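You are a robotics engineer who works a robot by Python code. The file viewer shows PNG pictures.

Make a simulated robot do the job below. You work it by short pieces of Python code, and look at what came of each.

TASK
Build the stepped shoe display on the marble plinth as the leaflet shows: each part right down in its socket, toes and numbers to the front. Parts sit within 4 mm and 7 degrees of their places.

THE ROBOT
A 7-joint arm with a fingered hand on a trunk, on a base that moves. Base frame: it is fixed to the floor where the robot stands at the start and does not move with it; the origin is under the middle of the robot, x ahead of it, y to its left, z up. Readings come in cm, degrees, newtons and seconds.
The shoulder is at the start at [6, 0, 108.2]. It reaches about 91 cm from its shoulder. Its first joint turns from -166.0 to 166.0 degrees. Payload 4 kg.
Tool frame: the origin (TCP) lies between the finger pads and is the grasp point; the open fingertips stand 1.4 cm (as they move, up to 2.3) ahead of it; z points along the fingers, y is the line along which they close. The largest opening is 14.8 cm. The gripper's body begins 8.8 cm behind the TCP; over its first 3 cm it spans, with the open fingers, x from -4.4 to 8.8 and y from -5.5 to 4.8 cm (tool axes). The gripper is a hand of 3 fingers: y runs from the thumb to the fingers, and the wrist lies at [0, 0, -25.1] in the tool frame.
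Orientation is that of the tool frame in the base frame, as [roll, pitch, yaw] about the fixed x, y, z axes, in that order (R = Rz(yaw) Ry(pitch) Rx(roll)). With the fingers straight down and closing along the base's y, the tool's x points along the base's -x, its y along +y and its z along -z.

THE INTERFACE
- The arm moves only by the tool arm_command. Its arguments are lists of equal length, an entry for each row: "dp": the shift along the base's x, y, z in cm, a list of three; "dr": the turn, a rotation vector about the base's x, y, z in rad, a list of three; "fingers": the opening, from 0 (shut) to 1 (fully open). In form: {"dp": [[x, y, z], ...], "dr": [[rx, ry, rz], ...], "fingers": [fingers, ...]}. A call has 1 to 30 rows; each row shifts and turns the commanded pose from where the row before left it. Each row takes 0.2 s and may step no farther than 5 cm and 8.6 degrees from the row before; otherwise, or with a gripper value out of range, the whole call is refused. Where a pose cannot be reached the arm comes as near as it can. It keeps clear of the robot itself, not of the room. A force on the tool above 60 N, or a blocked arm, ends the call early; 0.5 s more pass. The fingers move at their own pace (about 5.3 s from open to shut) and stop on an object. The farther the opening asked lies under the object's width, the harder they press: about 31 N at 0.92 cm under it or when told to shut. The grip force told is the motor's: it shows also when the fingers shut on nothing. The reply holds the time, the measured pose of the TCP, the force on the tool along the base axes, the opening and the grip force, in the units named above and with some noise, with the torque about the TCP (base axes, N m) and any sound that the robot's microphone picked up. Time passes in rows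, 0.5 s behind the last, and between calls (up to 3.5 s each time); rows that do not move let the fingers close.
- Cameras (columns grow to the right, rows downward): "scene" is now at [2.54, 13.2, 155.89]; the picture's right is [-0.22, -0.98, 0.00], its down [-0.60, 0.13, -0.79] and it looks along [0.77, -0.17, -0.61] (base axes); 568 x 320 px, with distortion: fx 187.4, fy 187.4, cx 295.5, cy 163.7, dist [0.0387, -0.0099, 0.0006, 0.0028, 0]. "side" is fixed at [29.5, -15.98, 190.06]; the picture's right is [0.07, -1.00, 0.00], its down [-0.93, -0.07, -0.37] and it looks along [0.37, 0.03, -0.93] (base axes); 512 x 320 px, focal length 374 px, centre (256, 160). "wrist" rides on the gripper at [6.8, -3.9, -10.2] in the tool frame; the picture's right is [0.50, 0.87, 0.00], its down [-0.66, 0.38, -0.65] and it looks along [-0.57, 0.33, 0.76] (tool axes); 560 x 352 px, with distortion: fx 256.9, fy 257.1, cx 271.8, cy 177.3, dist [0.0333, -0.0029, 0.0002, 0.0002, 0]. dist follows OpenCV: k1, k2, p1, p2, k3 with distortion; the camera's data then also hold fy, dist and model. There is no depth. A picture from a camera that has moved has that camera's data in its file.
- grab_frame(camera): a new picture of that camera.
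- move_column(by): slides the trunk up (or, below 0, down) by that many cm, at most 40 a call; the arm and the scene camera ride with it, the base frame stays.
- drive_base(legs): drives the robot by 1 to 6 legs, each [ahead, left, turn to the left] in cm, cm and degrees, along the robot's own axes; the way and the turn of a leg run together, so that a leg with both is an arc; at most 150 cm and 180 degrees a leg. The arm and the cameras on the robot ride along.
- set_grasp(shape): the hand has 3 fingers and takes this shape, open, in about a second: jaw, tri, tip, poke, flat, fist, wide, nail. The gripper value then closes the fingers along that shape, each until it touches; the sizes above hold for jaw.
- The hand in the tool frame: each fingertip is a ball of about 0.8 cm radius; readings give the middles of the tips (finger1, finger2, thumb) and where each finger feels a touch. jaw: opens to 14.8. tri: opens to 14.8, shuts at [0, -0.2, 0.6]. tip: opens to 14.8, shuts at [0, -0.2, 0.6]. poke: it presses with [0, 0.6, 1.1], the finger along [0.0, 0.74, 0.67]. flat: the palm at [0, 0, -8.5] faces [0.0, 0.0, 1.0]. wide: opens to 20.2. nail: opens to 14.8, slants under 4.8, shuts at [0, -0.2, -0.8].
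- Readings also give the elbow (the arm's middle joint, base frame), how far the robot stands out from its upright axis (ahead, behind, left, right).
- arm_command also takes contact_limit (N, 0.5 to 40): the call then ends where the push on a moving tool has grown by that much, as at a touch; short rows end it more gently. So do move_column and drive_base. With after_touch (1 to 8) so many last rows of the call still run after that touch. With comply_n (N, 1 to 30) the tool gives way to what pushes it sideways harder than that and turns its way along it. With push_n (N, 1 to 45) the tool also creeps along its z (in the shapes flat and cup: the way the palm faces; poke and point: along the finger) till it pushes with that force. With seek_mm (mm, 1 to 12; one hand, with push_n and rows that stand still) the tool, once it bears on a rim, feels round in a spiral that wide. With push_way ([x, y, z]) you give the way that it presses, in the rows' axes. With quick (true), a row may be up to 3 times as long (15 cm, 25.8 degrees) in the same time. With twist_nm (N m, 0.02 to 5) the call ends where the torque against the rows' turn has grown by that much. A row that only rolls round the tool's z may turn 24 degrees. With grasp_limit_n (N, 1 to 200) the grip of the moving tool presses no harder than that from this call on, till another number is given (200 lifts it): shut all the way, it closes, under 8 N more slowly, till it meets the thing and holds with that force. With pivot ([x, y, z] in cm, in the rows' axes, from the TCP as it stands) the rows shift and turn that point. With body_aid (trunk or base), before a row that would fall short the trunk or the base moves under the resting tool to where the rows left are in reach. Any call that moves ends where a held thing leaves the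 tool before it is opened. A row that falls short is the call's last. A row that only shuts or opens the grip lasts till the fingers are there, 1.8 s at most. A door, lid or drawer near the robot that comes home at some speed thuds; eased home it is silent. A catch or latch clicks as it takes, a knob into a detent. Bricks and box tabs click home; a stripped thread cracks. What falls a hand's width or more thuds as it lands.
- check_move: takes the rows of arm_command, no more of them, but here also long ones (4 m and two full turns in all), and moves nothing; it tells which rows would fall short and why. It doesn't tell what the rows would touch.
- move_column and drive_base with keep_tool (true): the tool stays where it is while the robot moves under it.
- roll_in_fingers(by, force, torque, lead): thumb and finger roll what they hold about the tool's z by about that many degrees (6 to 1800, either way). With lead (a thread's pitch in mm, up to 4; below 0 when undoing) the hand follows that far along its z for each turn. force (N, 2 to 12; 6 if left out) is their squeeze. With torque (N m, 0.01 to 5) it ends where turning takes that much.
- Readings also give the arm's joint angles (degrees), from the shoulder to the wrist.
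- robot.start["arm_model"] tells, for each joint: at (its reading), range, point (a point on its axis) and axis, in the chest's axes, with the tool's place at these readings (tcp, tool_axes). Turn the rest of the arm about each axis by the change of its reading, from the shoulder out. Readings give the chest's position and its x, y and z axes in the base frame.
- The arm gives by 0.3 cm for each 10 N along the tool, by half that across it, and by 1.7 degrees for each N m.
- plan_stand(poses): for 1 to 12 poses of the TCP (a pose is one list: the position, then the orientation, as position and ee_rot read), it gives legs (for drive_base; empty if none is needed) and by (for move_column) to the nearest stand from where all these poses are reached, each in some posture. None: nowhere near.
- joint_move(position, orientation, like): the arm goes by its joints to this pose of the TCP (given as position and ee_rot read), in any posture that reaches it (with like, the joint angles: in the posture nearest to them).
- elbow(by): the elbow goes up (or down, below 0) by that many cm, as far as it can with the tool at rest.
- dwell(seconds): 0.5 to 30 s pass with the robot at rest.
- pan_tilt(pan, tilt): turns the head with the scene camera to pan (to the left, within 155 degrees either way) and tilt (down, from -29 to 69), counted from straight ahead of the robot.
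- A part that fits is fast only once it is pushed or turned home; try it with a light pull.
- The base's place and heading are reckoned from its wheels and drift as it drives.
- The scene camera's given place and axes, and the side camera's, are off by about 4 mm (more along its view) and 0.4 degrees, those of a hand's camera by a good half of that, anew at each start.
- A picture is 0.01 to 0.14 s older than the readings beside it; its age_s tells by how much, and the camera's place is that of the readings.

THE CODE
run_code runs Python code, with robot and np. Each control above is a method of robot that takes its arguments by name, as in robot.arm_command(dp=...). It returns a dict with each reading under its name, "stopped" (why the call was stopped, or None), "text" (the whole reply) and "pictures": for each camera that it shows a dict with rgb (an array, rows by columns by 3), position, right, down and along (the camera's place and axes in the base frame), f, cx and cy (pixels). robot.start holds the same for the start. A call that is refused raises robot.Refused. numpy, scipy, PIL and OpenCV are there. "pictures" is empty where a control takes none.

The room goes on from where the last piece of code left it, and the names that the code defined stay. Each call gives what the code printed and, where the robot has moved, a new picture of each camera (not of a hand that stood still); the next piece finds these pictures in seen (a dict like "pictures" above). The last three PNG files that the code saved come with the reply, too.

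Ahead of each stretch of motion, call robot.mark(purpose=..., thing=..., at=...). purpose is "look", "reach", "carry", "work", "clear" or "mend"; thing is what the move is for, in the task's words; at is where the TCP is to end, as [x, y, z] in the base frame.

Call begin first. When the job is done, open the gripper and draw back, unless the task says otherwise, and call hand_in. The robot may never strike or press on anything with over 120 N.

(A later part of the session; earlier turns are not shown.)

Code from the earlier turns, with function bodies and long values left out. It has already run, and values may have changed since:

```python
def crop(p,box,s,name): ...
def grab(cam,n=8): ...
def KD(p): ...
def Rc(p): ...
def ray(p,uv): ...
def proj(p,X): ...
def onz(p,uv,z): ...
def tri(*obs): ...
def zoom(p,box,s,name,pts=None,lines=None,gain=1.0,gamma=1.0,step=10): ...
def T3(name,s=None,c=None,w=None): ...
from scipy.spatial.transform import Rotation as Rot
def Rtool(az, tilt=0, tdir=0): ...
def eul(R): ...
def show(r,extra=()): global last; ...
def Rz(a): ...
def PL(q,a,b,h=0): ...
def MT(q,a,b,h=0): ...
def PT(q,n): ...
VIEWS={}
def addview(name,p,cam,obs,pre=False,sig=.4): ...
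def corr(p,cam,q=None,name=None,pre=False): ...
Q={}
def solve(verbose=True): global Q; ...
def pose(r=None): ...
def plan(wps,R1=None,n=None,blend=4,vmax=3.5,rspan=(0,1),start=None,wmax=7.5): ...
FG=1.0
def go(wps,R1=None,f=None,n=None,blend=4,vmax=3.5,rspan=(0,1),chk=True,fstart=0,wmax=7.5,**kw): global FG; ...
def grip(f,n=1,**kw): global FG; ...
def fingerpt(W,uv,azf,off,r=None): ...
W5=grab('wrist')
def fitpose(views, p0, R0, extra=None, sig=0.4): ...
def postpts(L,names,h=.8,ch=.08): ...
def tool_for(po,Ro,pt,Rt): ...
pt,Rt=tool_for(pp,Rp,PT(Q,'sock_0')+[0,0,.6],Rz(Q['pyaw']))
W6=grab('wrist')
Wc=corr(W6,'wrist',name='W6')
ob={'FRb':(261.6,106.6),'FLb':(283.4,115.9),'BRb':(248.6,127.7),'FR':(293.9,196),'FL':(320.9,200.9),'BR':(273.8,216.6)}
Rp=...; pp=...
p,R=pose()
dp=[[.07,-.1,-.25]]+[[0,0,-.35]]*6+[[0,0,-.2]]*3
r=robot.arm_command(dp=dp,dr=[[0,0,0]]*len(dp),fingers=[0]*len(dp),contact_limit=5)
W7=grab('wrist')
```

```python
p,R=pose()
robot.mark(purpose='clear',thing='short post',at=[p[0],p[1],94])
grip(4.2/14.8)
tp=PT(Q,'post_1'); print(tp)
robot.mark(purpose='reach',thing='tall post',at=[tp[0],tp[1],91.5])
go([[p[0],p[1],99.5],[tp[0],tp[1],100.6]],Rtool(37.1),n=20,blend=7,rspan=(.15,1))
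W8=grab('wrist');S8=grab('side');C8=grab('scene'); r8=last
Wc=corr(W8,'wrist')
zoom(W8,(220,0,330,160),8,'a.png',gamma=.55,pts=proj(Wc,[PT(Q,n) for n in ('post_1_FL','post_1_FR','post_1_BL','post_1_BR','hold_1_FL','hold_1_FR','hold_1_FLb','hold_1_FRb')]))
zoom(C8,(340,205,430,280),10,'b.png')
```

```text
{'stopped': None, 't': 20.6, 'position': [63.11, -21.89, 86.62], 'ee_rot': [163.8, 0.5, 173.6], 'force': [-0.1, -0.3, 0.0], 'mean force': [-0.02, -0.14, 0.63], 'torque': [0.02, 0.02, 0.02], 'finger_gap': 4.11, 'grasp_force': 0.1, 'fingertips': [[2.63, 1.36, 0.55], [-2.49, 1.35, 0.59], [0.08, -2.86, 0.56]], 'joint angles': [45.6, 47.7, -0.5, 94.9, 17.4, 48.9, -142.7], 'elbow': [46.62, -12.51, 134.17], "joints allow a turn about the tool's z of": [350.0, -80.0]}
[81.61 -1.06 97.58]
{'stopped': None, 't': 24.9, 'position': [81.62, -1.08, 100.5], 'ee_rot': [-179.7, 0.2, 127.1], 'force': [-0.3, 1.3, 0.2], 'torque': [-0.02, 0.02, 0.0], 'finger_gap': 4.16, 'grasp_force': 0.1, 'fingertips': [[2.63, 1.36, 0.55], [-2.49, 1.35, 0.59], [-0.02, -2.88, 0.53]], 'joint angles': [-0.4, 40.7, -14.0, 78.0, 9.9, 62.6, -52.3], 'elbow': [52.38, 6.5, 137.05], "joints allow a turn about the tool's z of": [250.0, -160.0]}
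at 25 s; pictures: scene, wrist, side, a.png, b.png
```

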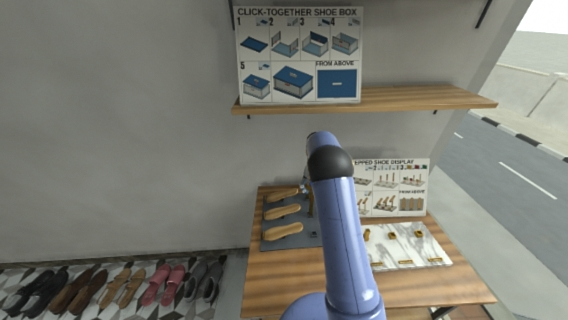

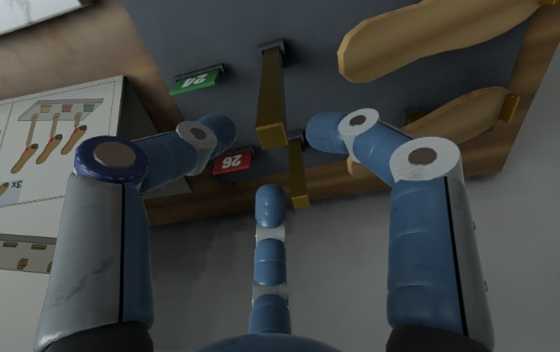

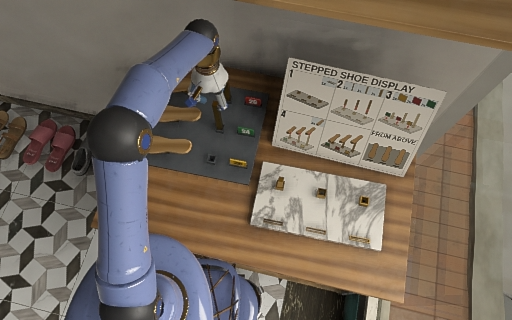

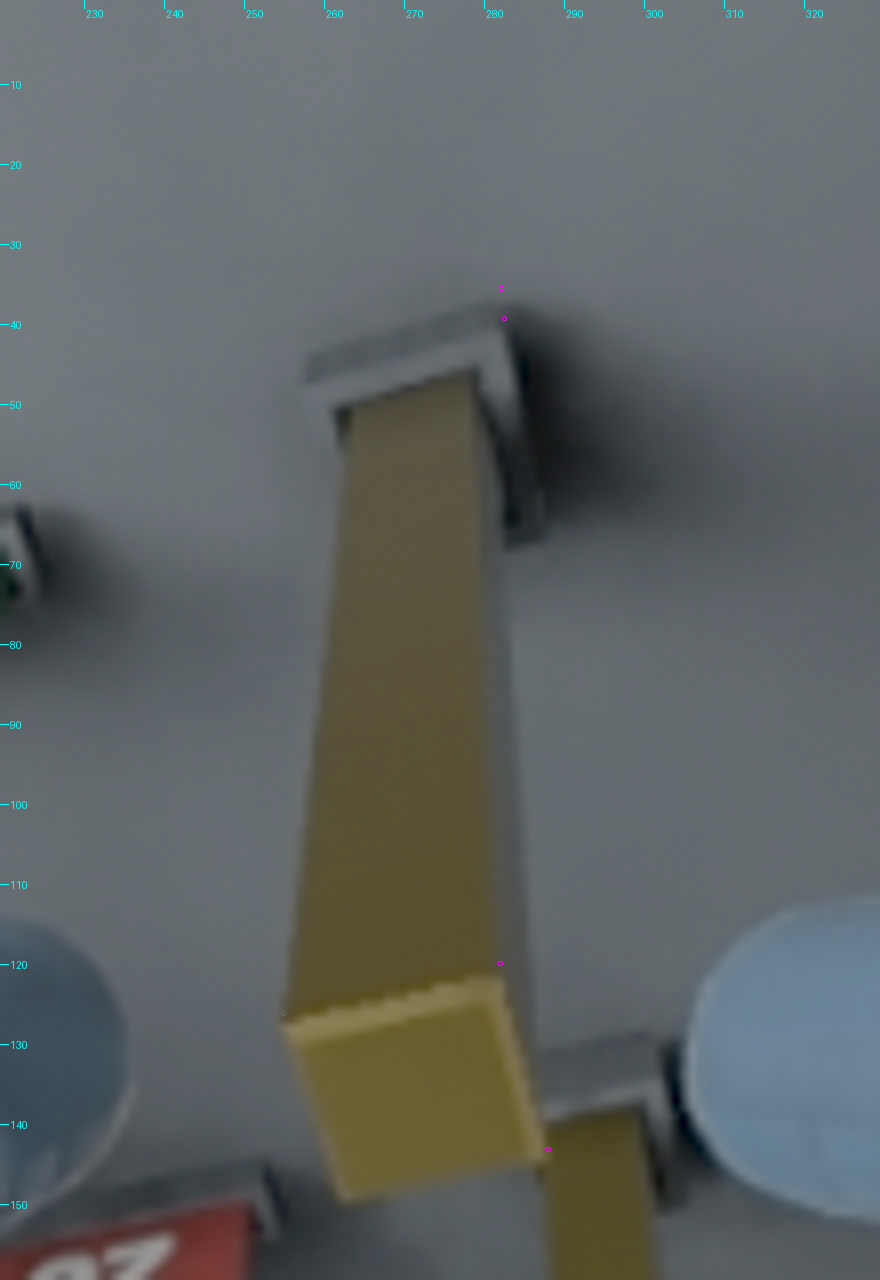

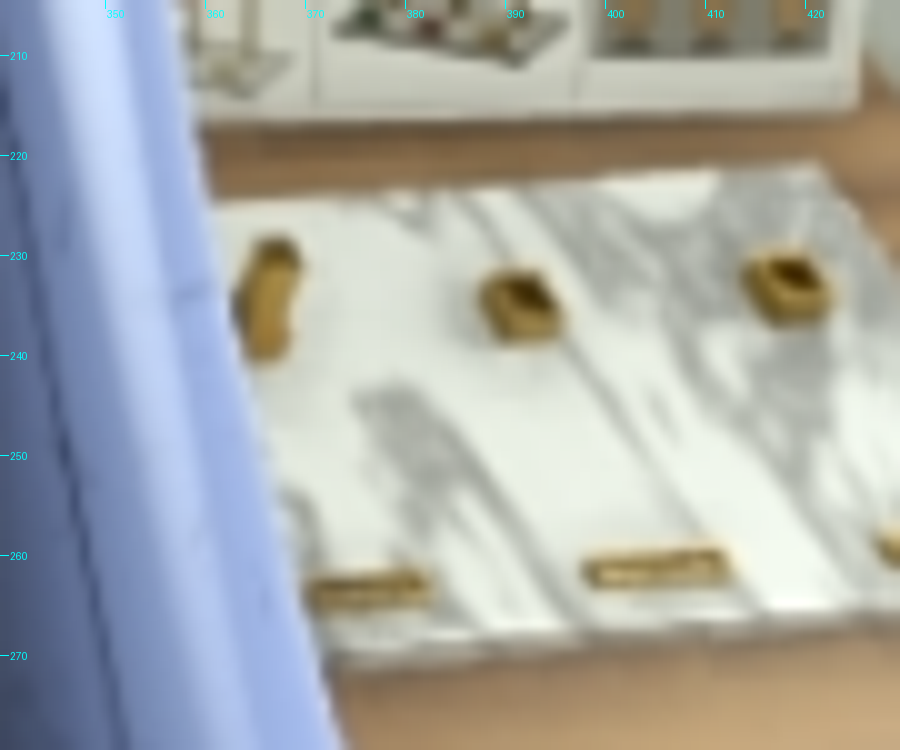

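```python
addview('W8',W8,'wrist',{'post_1_FR':(254.6,127.2),'post_1_FL':(282,121),'post_1_BL':(288,144.5),'post_1_BR':(261.6,149.8),'hold_1_FR':(257.2,47.4),'hold_1_FL':(282.3,40.3),'hold_1_BL':(287.8,66.7),'hold_2_FL':(302,134.2),'hold_2_FLb':(301,128.2)})
solve()
tp=PT(Q,'post_1'); print(tp)
Rg=Rtool(Q['myaw']+45); g=np.r_[tp[:2],91.5]-0.16*Rg[:,1]
go([g],Rg,f=3.2/14.8,n=8)
W9=grab('wrist'); r9=last
Wc=corr(W9,'wrist')
zoom(W9,(200,60,340,310),5,'a.png',gamma=.55,pts=proj(Wc,[PT(Q,n) for n in ('post_1_FL','post_1_FR','post_1_BL','post_1_BR','hold_1_FL','hold_1_FR','hold_1_FLb','hold_1_FRb')]))
p,R=pose(); print('post in tool',R.T@(np.r_[tp[:2],91]-p))
if np.linalg.norm(last['force'])<3:
    r=grip(1.3/14.8,n=1,grasp_limit_n=12)
    W10=grab('wrist'); zoom(W10,(200,60,340,310),5,'b.png',gamma=.55)
```

```text
S0 rms 0.20 {}
C0 rms 0.32 {}
W0 rms 0.38 {'mat_FR': (-0.1, 1.1), 'tag_2_CL': (-0.3, -0.8)}
W1 rms 0.31 {'sock_0_FL': (1.0, -0.3)}
C1 rms 0.23 {}
W2 rms 0.32 {'post_0_FL': (-0.8, 0.2)}
C2 rms 0.23 {}
W3 rms 0.42 {'post_0_BL': (0.8, 0.1), 'post_0_BR': (0.2, 0.9), 'post_0_FR': (-1.2, -0.2)}
W5 rms 0.20 {}
W6 rms 0.18 {}
W8 rms 0.23 {}
px 58.57(0.11), py -33.04(0.11), pyaw -7.47(0.16), pz 82.33(0.17), pa 9.95(0.05), pb 18.89(0.06), sa 3.08(0.05), pitch 12.48(0.05), sh 2.14(0.03), sw 1.22(0.01), ta -8.10(0.08), th 0.84(0.16), tlw 2.79(0.03), tla 0.50(0.09), mx 82.34(0.13), my 4.71(0.12), myaw -7.97(0.14), mz 80.80(0.18), ma 16.32(0.08), mb 18.77(0.06), row 10.96(0.04), r0 0.08(0.07), postb -5.86(0.05), tagb -14.39(0.06), tagw 2.53(0.02), tagh 4.24(0.05), L0 6.82(0.04), L1 16.78(0.07), L2 11.88(0.09), hw 1.29(0.01), hh 1.54(0.03), pw 0.80(0.01), dx 0.11(0.12), dy -0.30(0.14), dyaw -0.02(0.11), wristr0 0.09(0.08), wristt0 0.15(0.10), wristr1 0.02(0.10), wristt1 -0.06(0.14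), wristr2 -0.16(0.11), wristt2 -0.02(0.15), scener0 -0.18(0.21), scenet0 0.35(0.36), scener1 0.30(0.21), scenet1 0.08(0.33), scener2 -0.26(0.17), scenet2 0.27(0.33), sider0 -0.45(0.18), sidet0 -0.15(0.31), sider1 0.21(0.16), sidet1 -0.07(0.34), sider2 0.25(0.16), sidet2 -0.01(0.30)
[81.61 -1.1  97.58]
{'stopped': None, 't': 26.7, 'position': [81.45, -1.14, 91.62], 'ee_rot': [179.9, -0.3, 127.0], 'force': [0.1, -0.1, 0.2], 'torque': [-0.02, 0.02, 0.01], 'finger_gap': 3.13, 'grasp_force': 0.1, 'fingertips': [[2.1, 1.25, 0.63], [-1.95, 1.2, 0.55], [0.01, -2.39, 0.58]], 'joint angles': [1.0, 47.9, -11.7, 82.1, 11.5, 51.4, -53.6], 'elbow': [54.82, 6.11, 133.79], "joints allow a turn about the tool's z of": [250.0, -160.0]}
post in tool [-0.07  0.15  0.62]
{'stopped': None, 't': 27.9, 'position': [81.46, -1.15, 91.62], 'ee_rot': [179.9, -0.3, 127.0], 'force': [0.0, 0.6, 0.1], 'mean force': [0.05, 0.02, -0.1], 'torque': [0.02, 0.01, 0.01], 'finger_gap': 1.81, 'grasp_force': 8.4, 'fingertips': [[1.1, 0.69, 0.52], [-1.36, 0.83, 0.56], [-0.02, -1.63, 0.48]], 'touch': [[0.75, 0.27, 0.5], [-0.96, 0.46, 0.51], [-0.09, -1.02, 0.55]], 'joint angles': [1.0, 47.8, -11.7, 82.1, 11.5, 51.3, -53.6], 'elbow': [54.82, 6.11, 133.79], "joints allow a turn about the tool's z of": [250.0, -160.0]}
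at 28 s; pictures: scene, wrist, side, a.png, b.png
```

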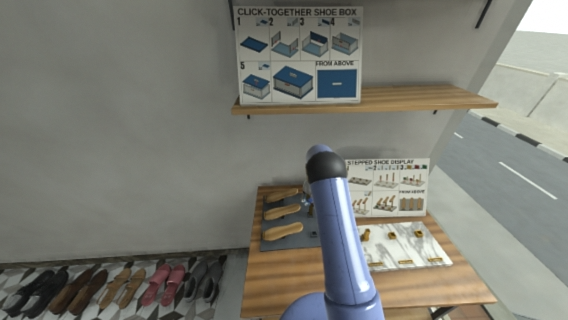

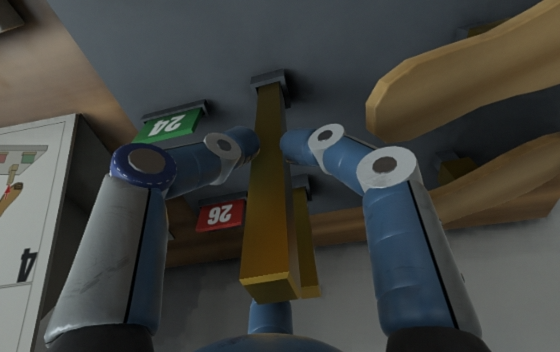

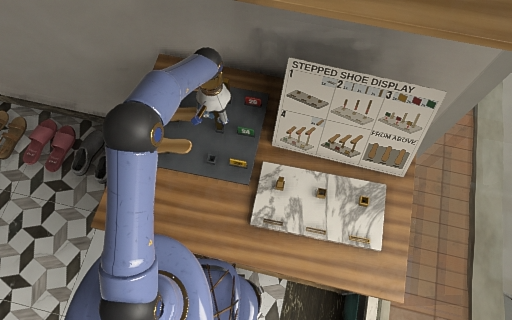

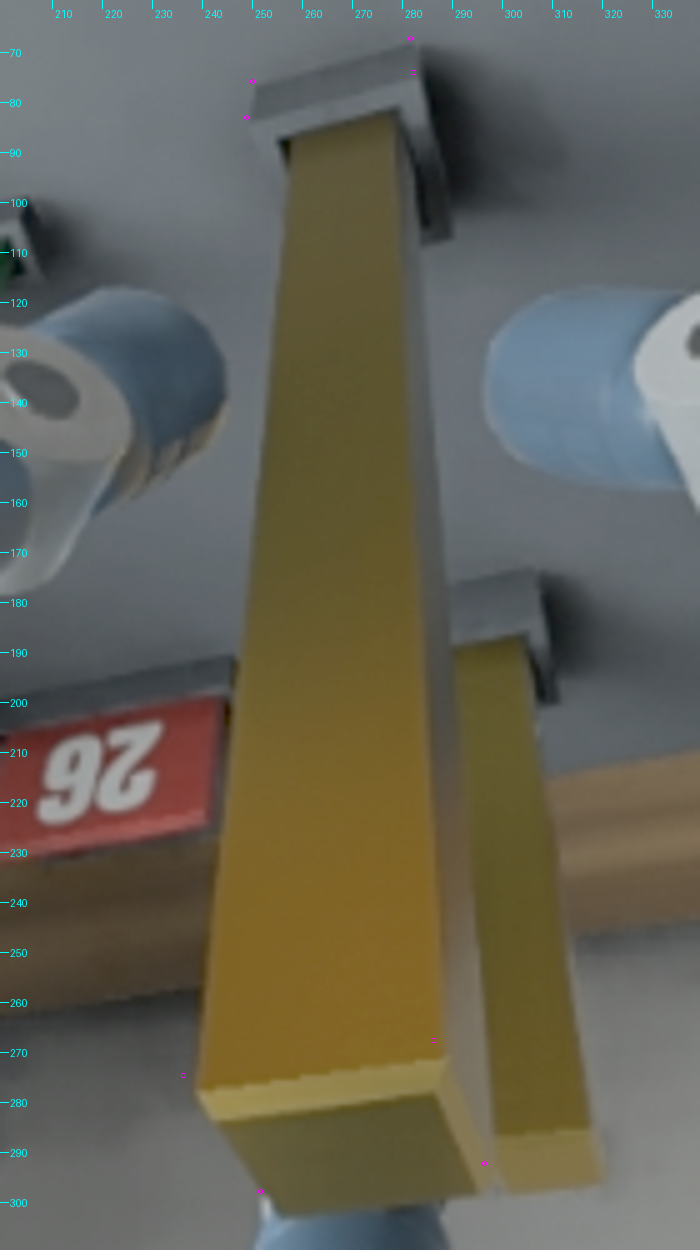

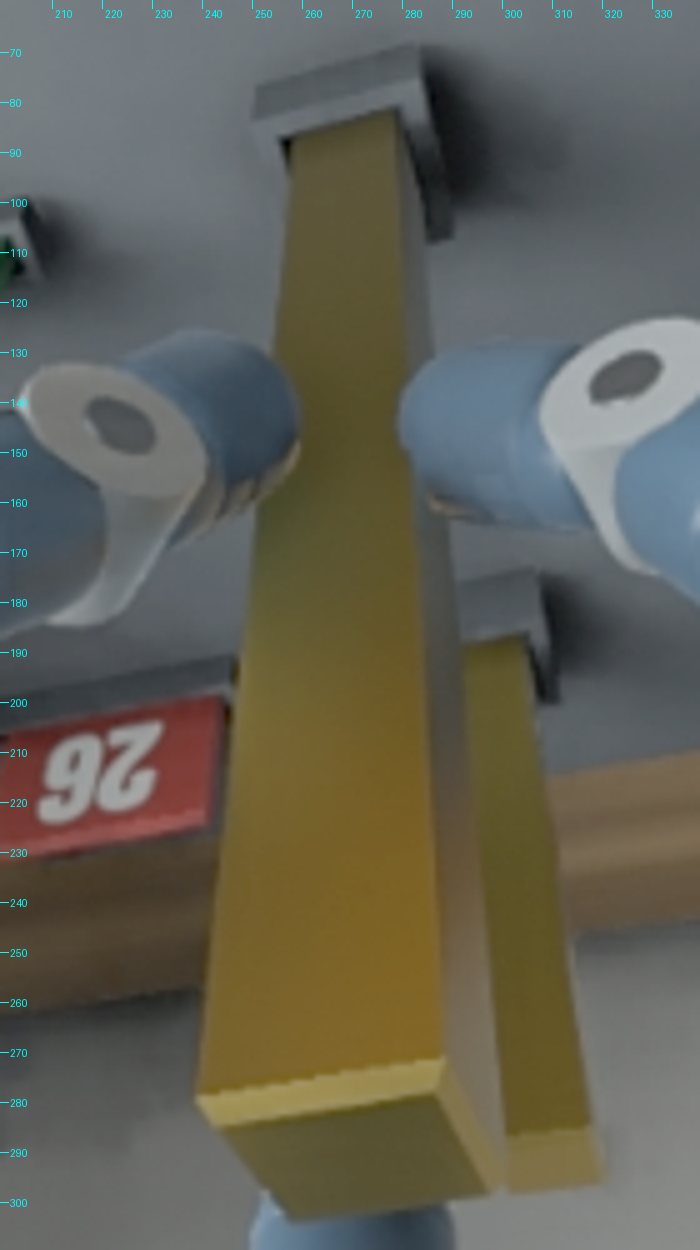

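```python
s2=PT(Q,'sock_2'); print(s2)
robot.mark(purpose='carry',thing='tall post',at=[s2[0],s2[1],93.2])
p,R=pose()
go([p+[0,0,2.5]],n=6)
W11=grab('wrist'); zoom(W11,(200,50,340,320),5,'a.png',gamma=.55)
```

```text
[ 60.   -45.82  84.47]
{'stopped': None, 't': 29.6, 'position': [81.39, -1.1, 94.06], 'ee_rot': [179.9, -0.3, 127.0], 'force': [0.2, -0.5, -0.8], 'torque': [-0.01, 0.02, -0.01], 'finger_gap': 1.79, 'grasp_force': 12.0, 'fingertips': [[1.1, 0.43, 0.46], [-1.31, 0.85, 0.46], [0.0, -1.62, 0.53]], 'touch': [[0.62, 0.11, 0.37], [-1.04, 0.43, 0.53], [-0.36, -1.13, 0.5]], 'joint angles': [1.0, 45.3, -12.0, 81.7, 10.8, 54.2, -53.3], 'elbow': [54.22, 6.1, 135.5], "joints allow a turn about the tool's z of": [250.0, -160.0]}
at 30 s; pictures: scene, wrist, side, a.png
```

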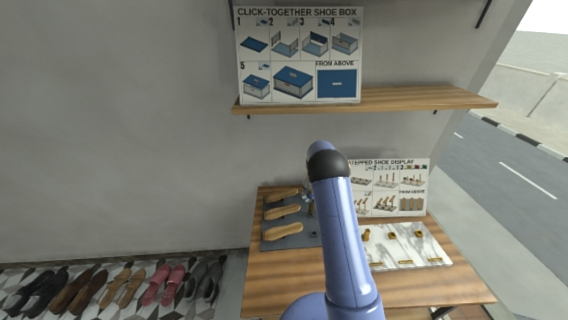

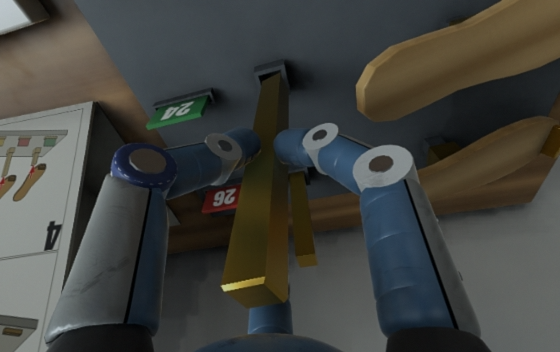

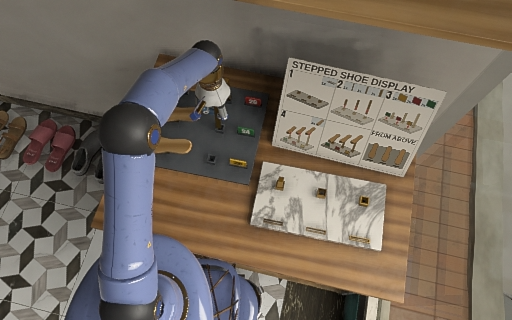

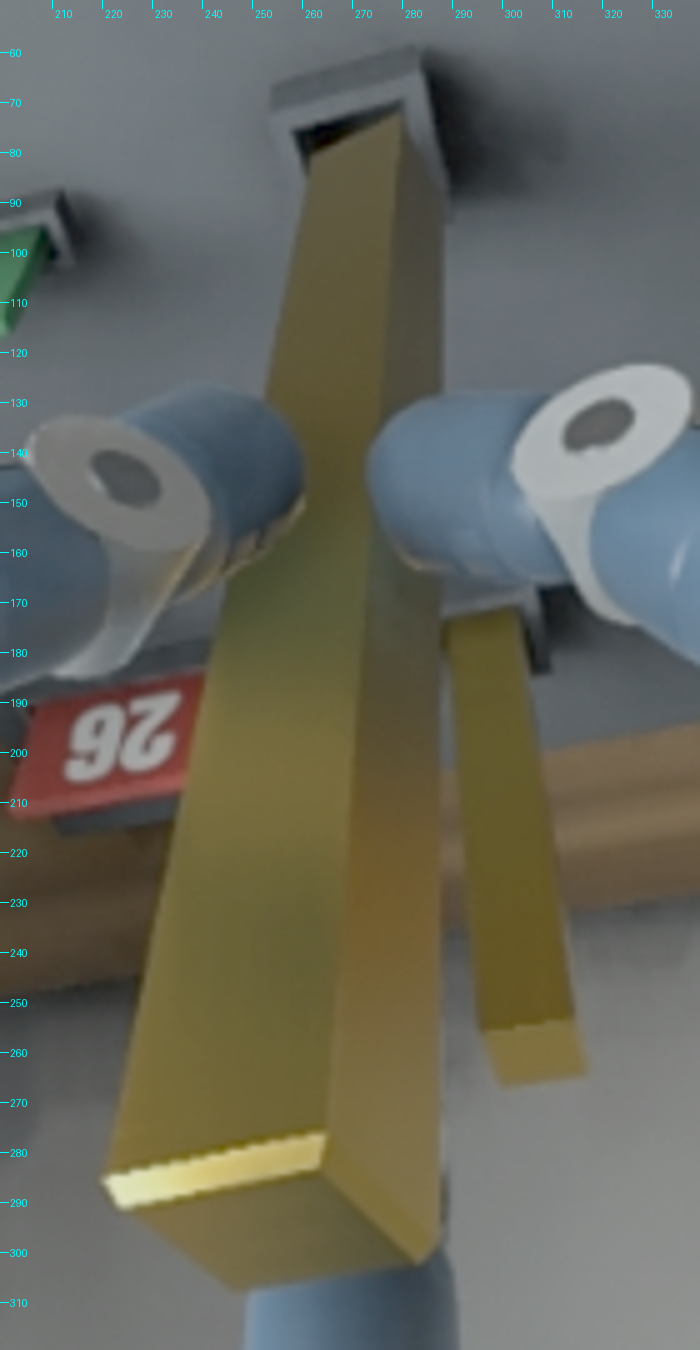

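```python
addview('W9',W9,'wrist',{'post_1_FR':(238.7,277.5),'post_1_FL':(288.6,270.5),'post_1_BL':(298.8,295.5),'hold_1_FR':(249.8,84),'hold_1_FL':(284.3,74.8),'hold_1_BL':(290.3,106.8),'hold_1_FRb':(250.9,76.8),'hold_1_FLb':(283,68),'hold_2_FLb':(306.4,172.8),'post_2_FL':(318,285.2),'post_2_BL':(320.6,296)})
solve(False)
p,R=pose(); Wc=corr(W11,'wrist')
ob={'FRb':(261.5,79.8),'FLb':(279.6,72),'FR':(219.8,285.2),'FL':(264.8,276),'BL':(288,297.5)}
pp,Rp=fitpose([(Wc,postpts(16.9,ob),list(ob.values()))],p-[0,0,10.8],Rz(-7.5))
print(pp,Rot.from_matrix(Rp).as_euler('xyz',degrees=True),R.T@(pp-p))
pt,Rt=tool_for(pp,Rp,PT(Q,'sock_2')+[0,0,1.3],Rz(Q['pyaw'])); print(pt,eul(Rt))
go([[p[0],p[1],99.6],[pt[0],pt[1],99.6],pt],Rt,n=24,blend=[3.5,2.5],rspan=(.1,.9))
W12=grab('wrist');S12=grab('side');C12=grab('scene'); r12=last
zoom(W12,(225,40,325,130),12,'a.png',gamma=.6)
zoom(W12,(170,230,330,340),8,'b.png',gamma=.55)
```

```text
S0 rms 0.21 {}
C0 rms 0.32 {}
W0 rms 0.38 {'mat_FR': (-0.1, 1.1), 'post_2': (0.1, -0.8), 'tag_2_CL': (-0.3, -0.8)}
W1 rms 0.31 {'sock_0_FL': (1.0, -0.3)}
C1 rms 0.24 {}
W2 rms 0.32 {'post_0_FL': (-0.8, 0.2)}
C2 rms 0.24 {}
W3 rms 0.41 {'post_0_BL': (0.8, 0.1), 'post_0_BR': (0.2, 0.8), 'post_0_FR': (-1.2, -0.2)}
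W5 rms 0.20 {}
W6 rms 0.18 {}
W8 rms 0.25 {}
W9 rms 0.29 {'hold_1_FL': (-0.9, 0.1)}
res [ 0.01  0.61 -0.09 -0.69  0.34 -0.07  0.01 -0.44 -0.34  0.6 ] sd [0.02 0.02 0.03] [0.12 0.15 0.54]
[81.43 -0.8  83.54] [ 3.09 -0.17  4.36] [ 0.16  0.19 10.52]
[ 60.07 -45.56  96.29] [np.float64(-178.2910668106619), np.float64(2.2144545867588477), np.float64(115.18990092423348)]
{'stopped': None, 't': 35.3, 'position': [60.27, -45.72, 96.13], 'ee_rot': [-178.3, 2.2, 115.1], 'force': [-1.0, 0.2, -1.5], 'torque': [-0.04, 0.01, -0.02], 'finger_gap': 1.79, 'grasp_force': 11.8, 'fingertips': [[1.05, 0.53, 0.41], [-1.39, 0.69, 0.52], [0.0, -1.62, 0.53]], 'touch': [[0.5, 0.23, 0.37], [-1.15, 0.28, 0.55], [-0.26, -1.09, 0.49]], 'joint angles': [49.0, 57.2, -18.4, 55.9, 14.8, 67.1, -90.1], 'elbow': [46.54, -16.85, 129.64], "joints allow a turn about the tool's z of": [280.0, -90.0]}
at 35 s; pictures: scene, wrist, side, a.png, b.png
```

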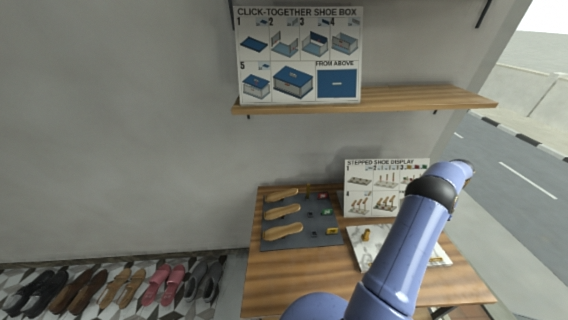

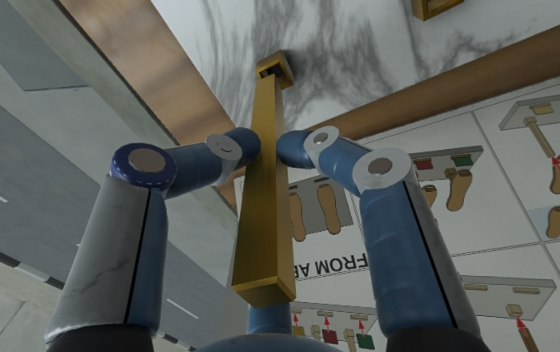

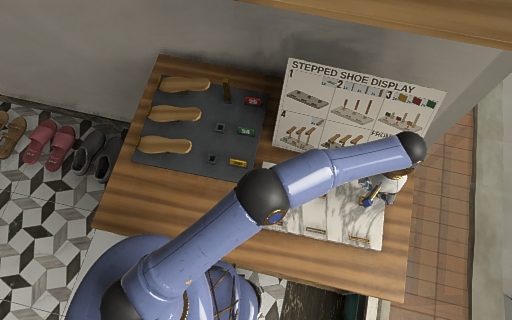

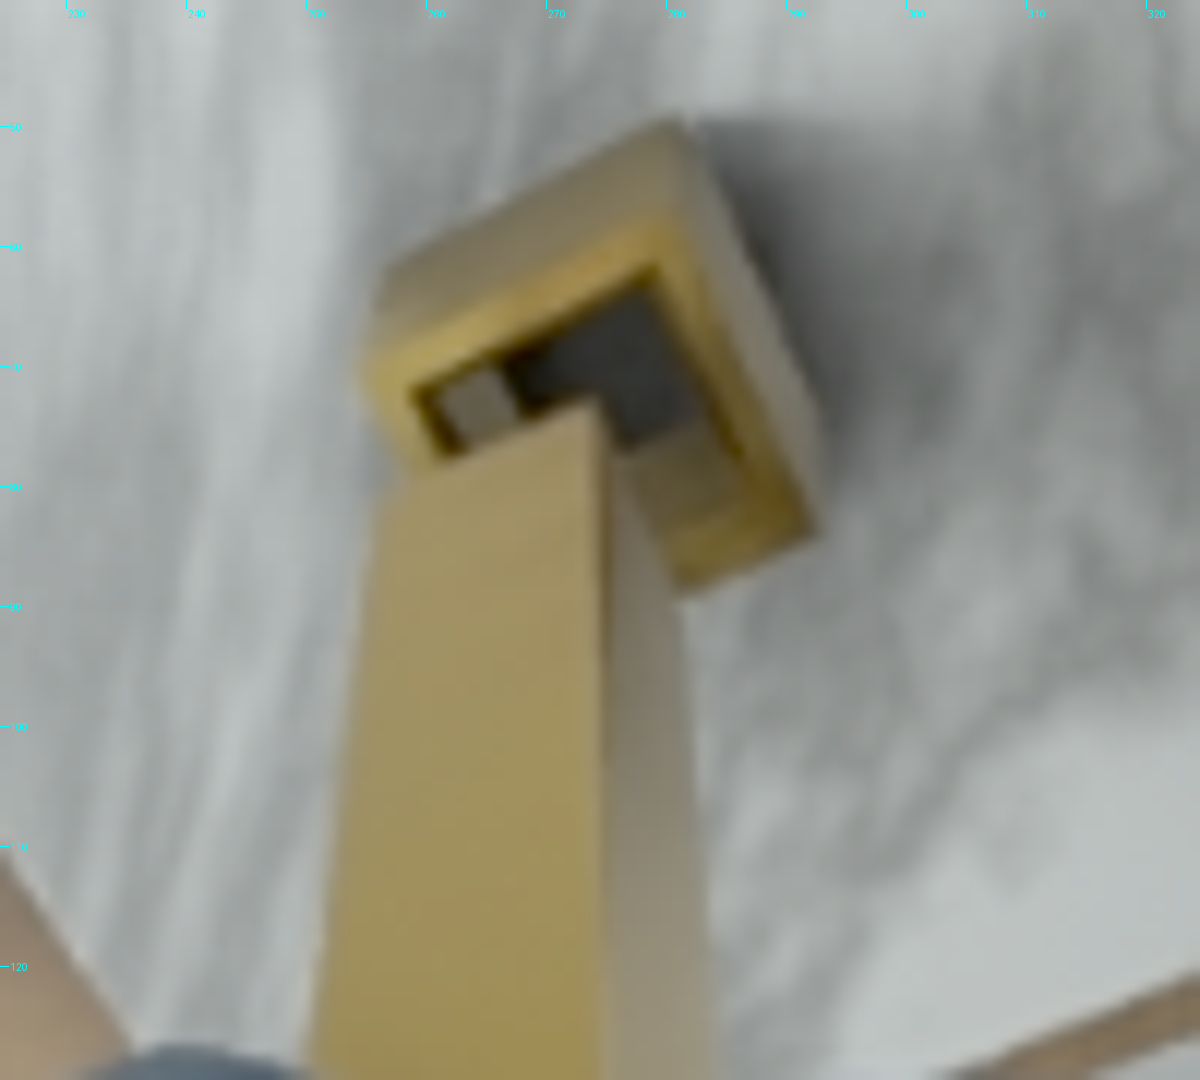

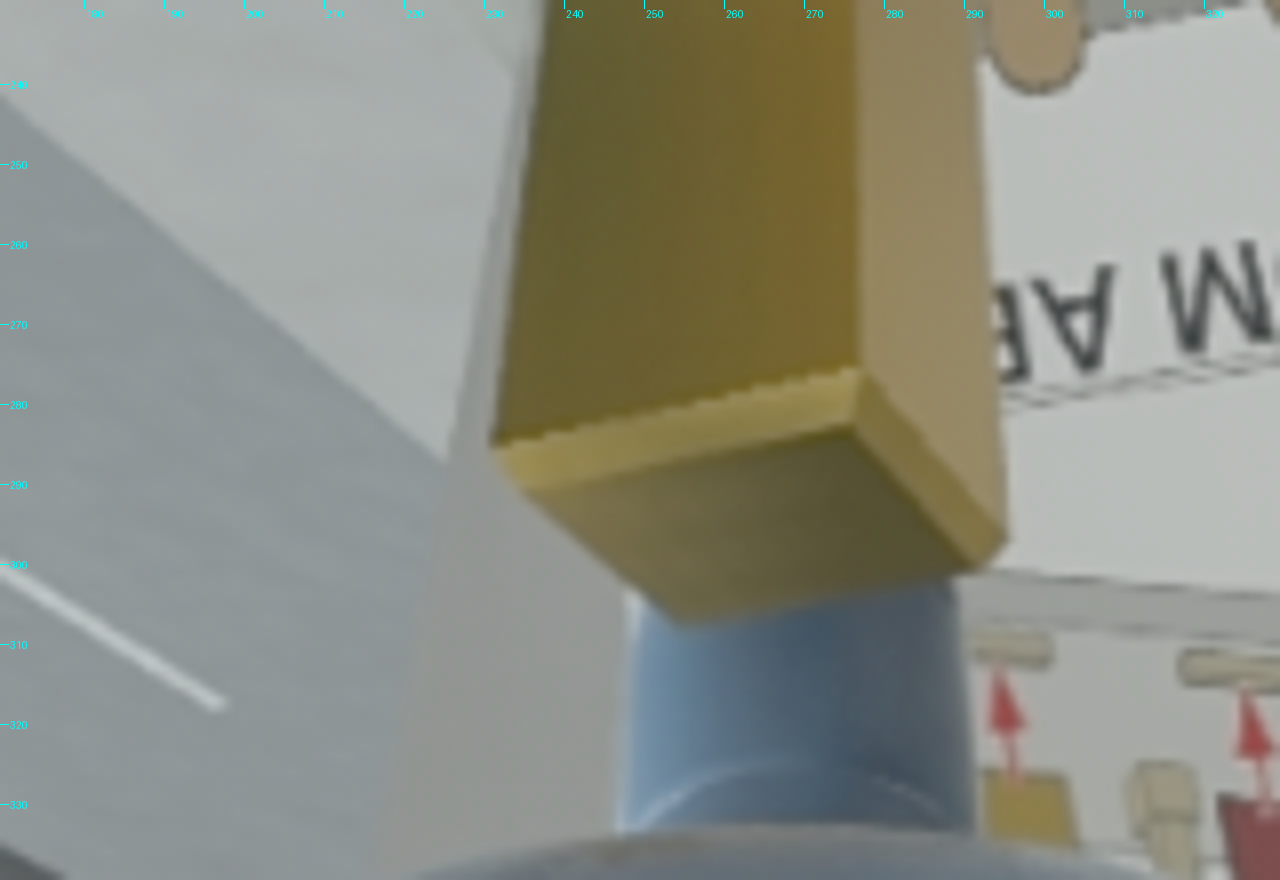

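```python
zoom(W12,(400,0,480,30),12,'a.png',gamma=.6,pts=proj(corr(W12,'wrist'),[PT(Q,n) for n in ('sock_1_BR','sock_1_BRb','sock_1_BL')]))
addview('W12',W12,'wrist',{'sock_2_FR':(253.9,69.7),'sock_2_FL':(280.6,56.3),'sock_2_BL':(293,84.2),'sock_2_FLb':(281.2,48.6),'sock_2_FRb':(256.6,61.9)})
solve(False)
p,R=pose(); Wc=corr(W12,'wrist',name='W12')
ob={'FRb':(256.2,80.2),'FLb':(274.4,72),'FR':(230.6,285),'FL':(277,275.1),'BL':(295.7,296.8)}
for L in (16.8,16.9,17):
  pp,Rp=fitpose([(Wc,postpts(L,ob),list(ob.values()))],p-[0,0,10.8],Rz(-7.5))
  print(pp,Rot.from_matrix(Rp).as_euler('xyz',degrees=True),R.T@(pp-p),PT(Q,'sock_2'),Q['pyaw'])
```

```text
S0 rms 0.21 {}
C0 rms 0.32 {}
W0 rms 0.38 {'mat_FR': (-0.1, 1.1), 'post_2': (0.1, -0.8), 'tag_2_CL': (-0.3, -0.8)}
W1 rms 0.32 {'sock_0_FL': (1.0, -0.3)}
C1 rms 0.24 {}
W2 rms 0.32 {'post_0_FL': (-0.8, 0.2)}
C2 rms 0.23 {}
W3 rms 0.41 {'post_0_BL': (0.8, 0.1), 'post_0_BR': (0.2, 0.8), 'post_0_FR': (-1.2, -0.2)}
W5 rms 0.21 {}
W6 rms 0.18 {}
W8 rms 0.25 {}
W9 rms 0.29 {'hold_1_FL': (-0.9, 0.1)}
W12 rms 0.30 {}
res [-0.1   0.06  0.14 -0.04 -0.05  0.11  0.08 -0.02 -0.05 -0.11] sd [0.02 0.02 0.03] [0.13 0.16 0.55]
[ 60.   -46.28  85.67] [ -2.04   1.16 -10.84] [ 0.01 -0.18 10.48] [ 60.04 -45.92  84.47] -7.422836281439573
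res [-0.06  0.03  0.09 -0.03 -0.03  0.12  0.07 -0.05 -0.06 -0.07] sd [0.02 0.02 0.03] [0.13 0.16 0.55]
[ 60.02 -46.31  85.57] [ -2.1    1.06 -10.83] [-0.02 -0.16 10.58] [ 60.04 -45.92  84.47] -7.422836281439573
res [-0.01  0.01  0.05 -0.02 -0.01  0.13  0.06 -0.09 -0.07 -0.04] sd [0.02 0.02 0.03] [0.13 0.16 0.55]
[ 60.05 -46.34  85.47] [ -2.15   0.96 -10.82] [-0.06 -0.14 10.68] [ 60.04 -45.92  84.47] -7.422836281439573
at 35 s; pictures: a.png
```

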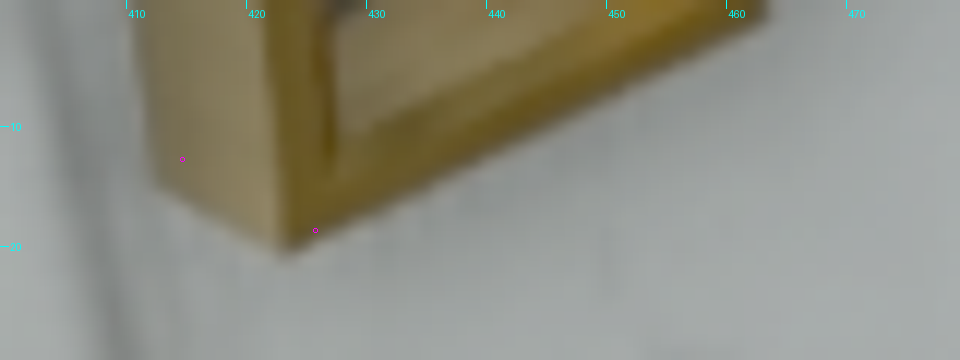

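```python
VIEWS['W12']['obs'].update({'sock_1_BR':(423.2,21.4),'sock_1_BRb':(412.2,14.7)})
solve(False)
Wc=corr(W12,'wrist',name='W12')
pp,Rp=fitpose([(Wc,postpts(16.9,ob),list(ob.values()))],p-[0,0,10.8],Rz(-7.5))
print(pp,Rot.from_matrix(Rp).as_euler('xyz',degrees=True),PT(Q,'sock_2'),Q['pyaw'])
pt,Rt=tool_for(pp,Rp,PT(Q,'sock_2')+[0,0,.4],Rz(Q['pyaw'])); print(pt,eul(Rt))
go([pt],Rt,n=4)
W13=grab('wrist'); r13=last
zoom(W13,(235,40,315,110),14,'a.png',gamma=.6)
zoom(W13,(215,255,315,320),10,'b.png',gamma=.55)
```

```text
S0 rms 0.21 {}
C0 rms 0.32 {}
W0 rms 0.38 {'mat_FR': (-0.1, 1.1), 'tag_2_CL': (-0.3, -0.8)}
W1 rms 0.32 {'sock_0_FL': (1.0, -0.3)}
C1 rms 0.24 {}
W2 rms 0.31 {'post_0_FL': (-0.8, 0.2)}
C2 rms 0.24 {}
W3 rms 0.41 {'post_0_BL': (0.8, 0.1), 'post_0_BR': (0.2, 0.8), 'post_0_FR': (-1.2, -0.2)}
W5 rms 0.20 {}
W6 rms 0.17 {}
W8 rms 0.25 {}
W9 rms 0.29 {'hold_1_FL': (-0.9, 0.1)}
W12 rms 0.29 {'sock_2_FR': (0.2, 0.8)}
res [-0.06  0.03  0.09 -0.03 -0.03  0.12  0.07 -0.05 -0.06 -0.07] sd [0.02 0.02 0.03] [0.13 0.16 0.55]
[ 59.99 -46.3   85.62] [ -2.09   1.05 -10.78] [ 60.03 -45.93  84.48] -7.45332301641926
[ 60.03 -45.69  95.4 ] [np.float64(179.6246162362582), np.float64(1.1170650095348875), np.float64(118.35190790071428)]
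{'stopped': None, 't': 36.6, 'position': [59.79, -45.74, 95.54], 'ee_rot': [179.5, 1.1, 118.6], 'force': [-0.1, 0.9, -1.4], 'torque': [0.03, -0.05, 0.01], 'finger_gap': 1.75, 'grasp_force': 12.2, 'fingertips': [[1.03, 0.58, 0.43], [-1.39, 0.69, 0.52], [0.0, -1.62, 0.53]], 'touch': [[0.51, 0.15, 0.51], [-1.06, 0.34, 0.46], [-0.26, -1.11, 0.42]], 'joint angles': [51.1, 57.7, -16.5, 55.6, 15.4, 67.5, -94.8], 'elbow': [45.45, -17.16, 129.25], "joints allow a turn about the tool's z of": [280.0, -90.0]}
at 37 s; pictures: scene, wrist, side, a.png, b.png
```

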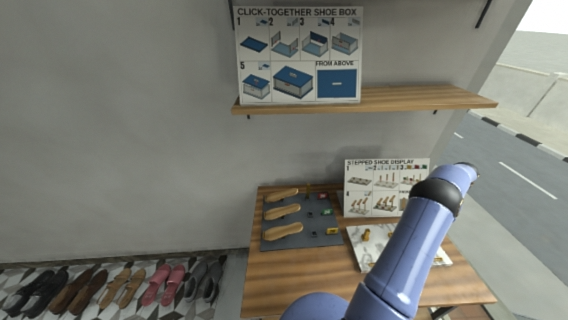

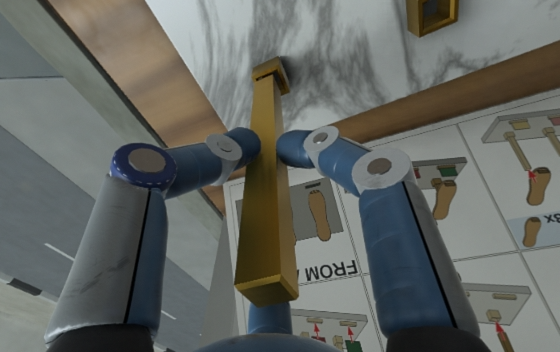

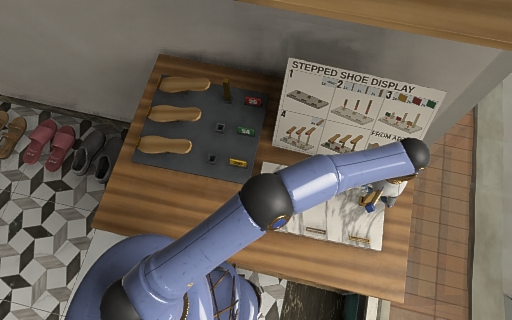

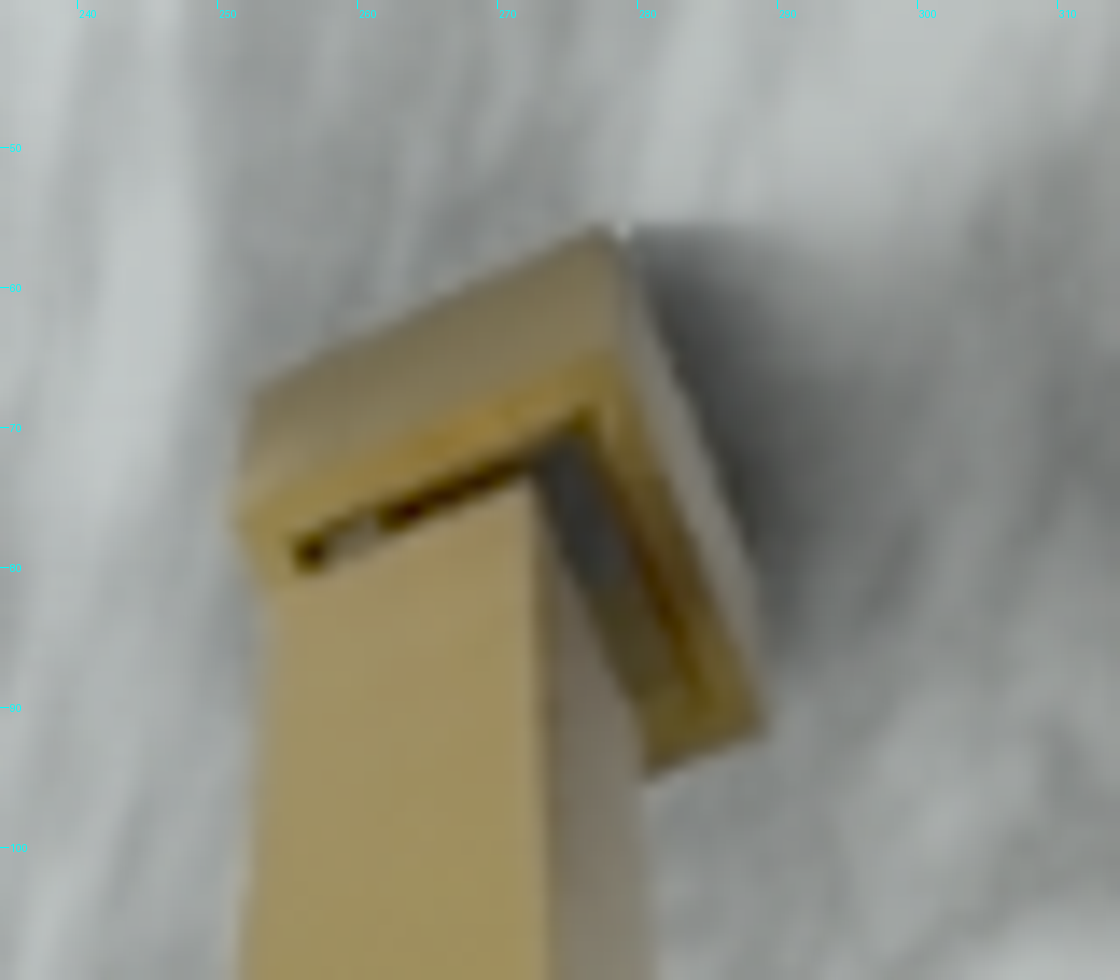

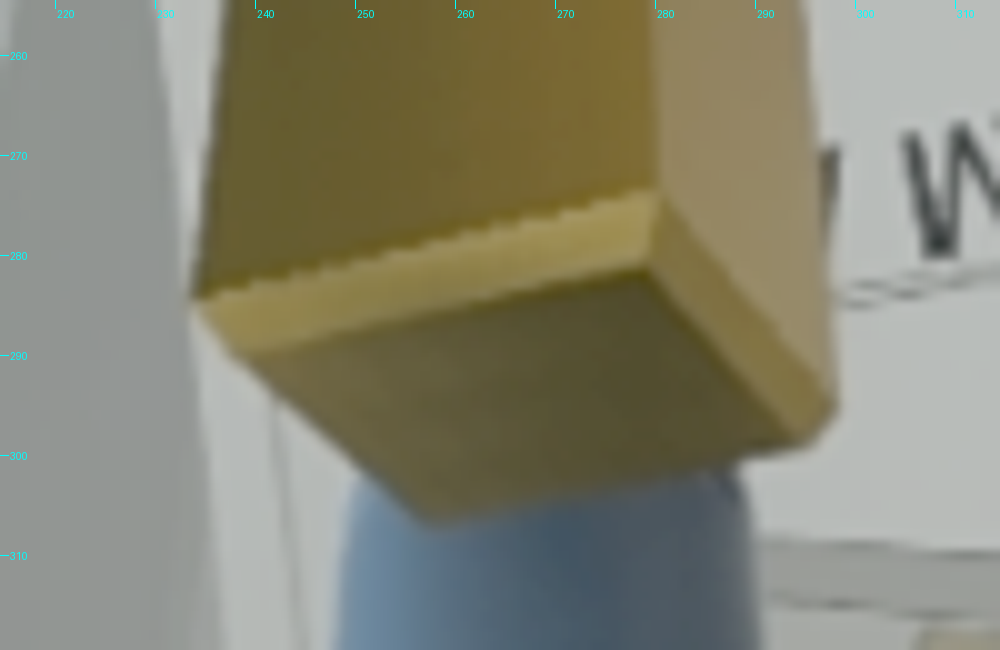

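```python
addview('W13',W13,'wrist',{'sock_2_FR':(250.6,76),'sock_2_FL':(278.3,63.9),'sock_2_BL':(289.5,92),'sock_2_FLb':(278.2,55),'sock_2_FRb':(252.6,67.5)})
solve(False)
p,R=pose(); Wc=corr(W13,'wrist',name='W13')
ob={'FRb':(254.6,81.1),'FLb':(272.7,72.8),'FR':(233.6,284.3),'FL':(280.4,273.2),'BL':(298.5,295.4)}
pp,Rp=fitpose([(Wc,postpts(16.9,ob),list(ob.values()))],p-[0,0,10.8],Rz(-7.5))
e=PT(Q,'sock_2')-pp
print(pp,Rot.from_matrix(Rp).as_euler('xyz',degrees=True),e)
assert np.linalg.norm(e[:2])<.5
dp=[[e[0],e[1]+.05,-.15],[0,0,-.35]]+[[0,0,-.45]]*4+[[0,0,-.2]]*3
r=robot.arm_command(dp=dp,dr=[[0,0,0]]*len(dp),fingers=[FG]*len(dp),contact_limit=4); show(r)
W14=grab('wrist'); zoom(W14,(200,50,340,320),5,'a.png',gamma=.6)
```

```text
S0 rms 0.21 {}
C0 rms 0.32 {}
W0 rms 0.39 {'mat_FR': (-0.1, 1.1), 'tag_2_CL': (-0.3, -0.8)}
W1 rms 0.33 {'sock_0_FL': (1.1, -0.3)}
C1 rms 0.24 {}
W2 rms 0.31 {'post_0_FL': (-0.8, 0.2)}
C2 rms 0.24 {}
W3 rms 0.41 {'post_0_BL': (0.8, 0.1), 'post_0_BR': (0.2, 0.8), 'post_0_FR': (-1.2, -0.2)}
W5 rms 0.20 {}
W6 rms 0.17 {}
W8 rms 0.25 {}
W9 rms 0.29 {'hold_1_FL': (-0.9, 0.1)}
W12 rms 0.30 {'sock_2_FR': (0.1, 0.8)}
W13 rms 0.25 {}
res [-0.09  0.01  0.09  0.01 -0.06 -0.06  0.01  0.13  0.06 -0.09] sd [0.02 0.02 0.03] [0.12 0.16 0.54]
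[ 59.83 -46.12  84.97] [-1.    0.03 -7.37] [ 0.18  0.16 -0.51]
{'stopped': "stopped in row 9: the force on the tool changed by as much as was asked; the commanded pose now lies on the row's line, as far along as the tool got", 't': 39.3, 'position': [59.98, -45.32, 92.94], 'ee_rot': [179.8, 1.2, 118.6], 'force': [-0.9, 0.0, 1.5], 'torque': [-0.06, 0.06, -0.02], 'finger_gap': 1.79, 'grasp_force': 12.5, 'fingertips': [[1.03, 0.58, 0.43], [-1.39, 0.69, 0.52], [0.0, -1.62, 0.53]], 'touch': [[0.54, 0.24, 0.42], [-1.09, 0.34, 0.47], [-0.3, -1.0, 0.54]], 'joint angles': [50.8, 59.3, -16.0, 57.2, 15.5, 64.2, -94.6], 'elbow': [45.97, -17.53, 128.23], "joints allow a turn about the tool's z of": [280.0, -100.0], 'stopped in row 9': "the force on the tool changed by as much as was asked; the commanded pose now lies on the row's line, as far along as the tool got"}
at 39 s; pictures: scene, wrist, side, a.png
```

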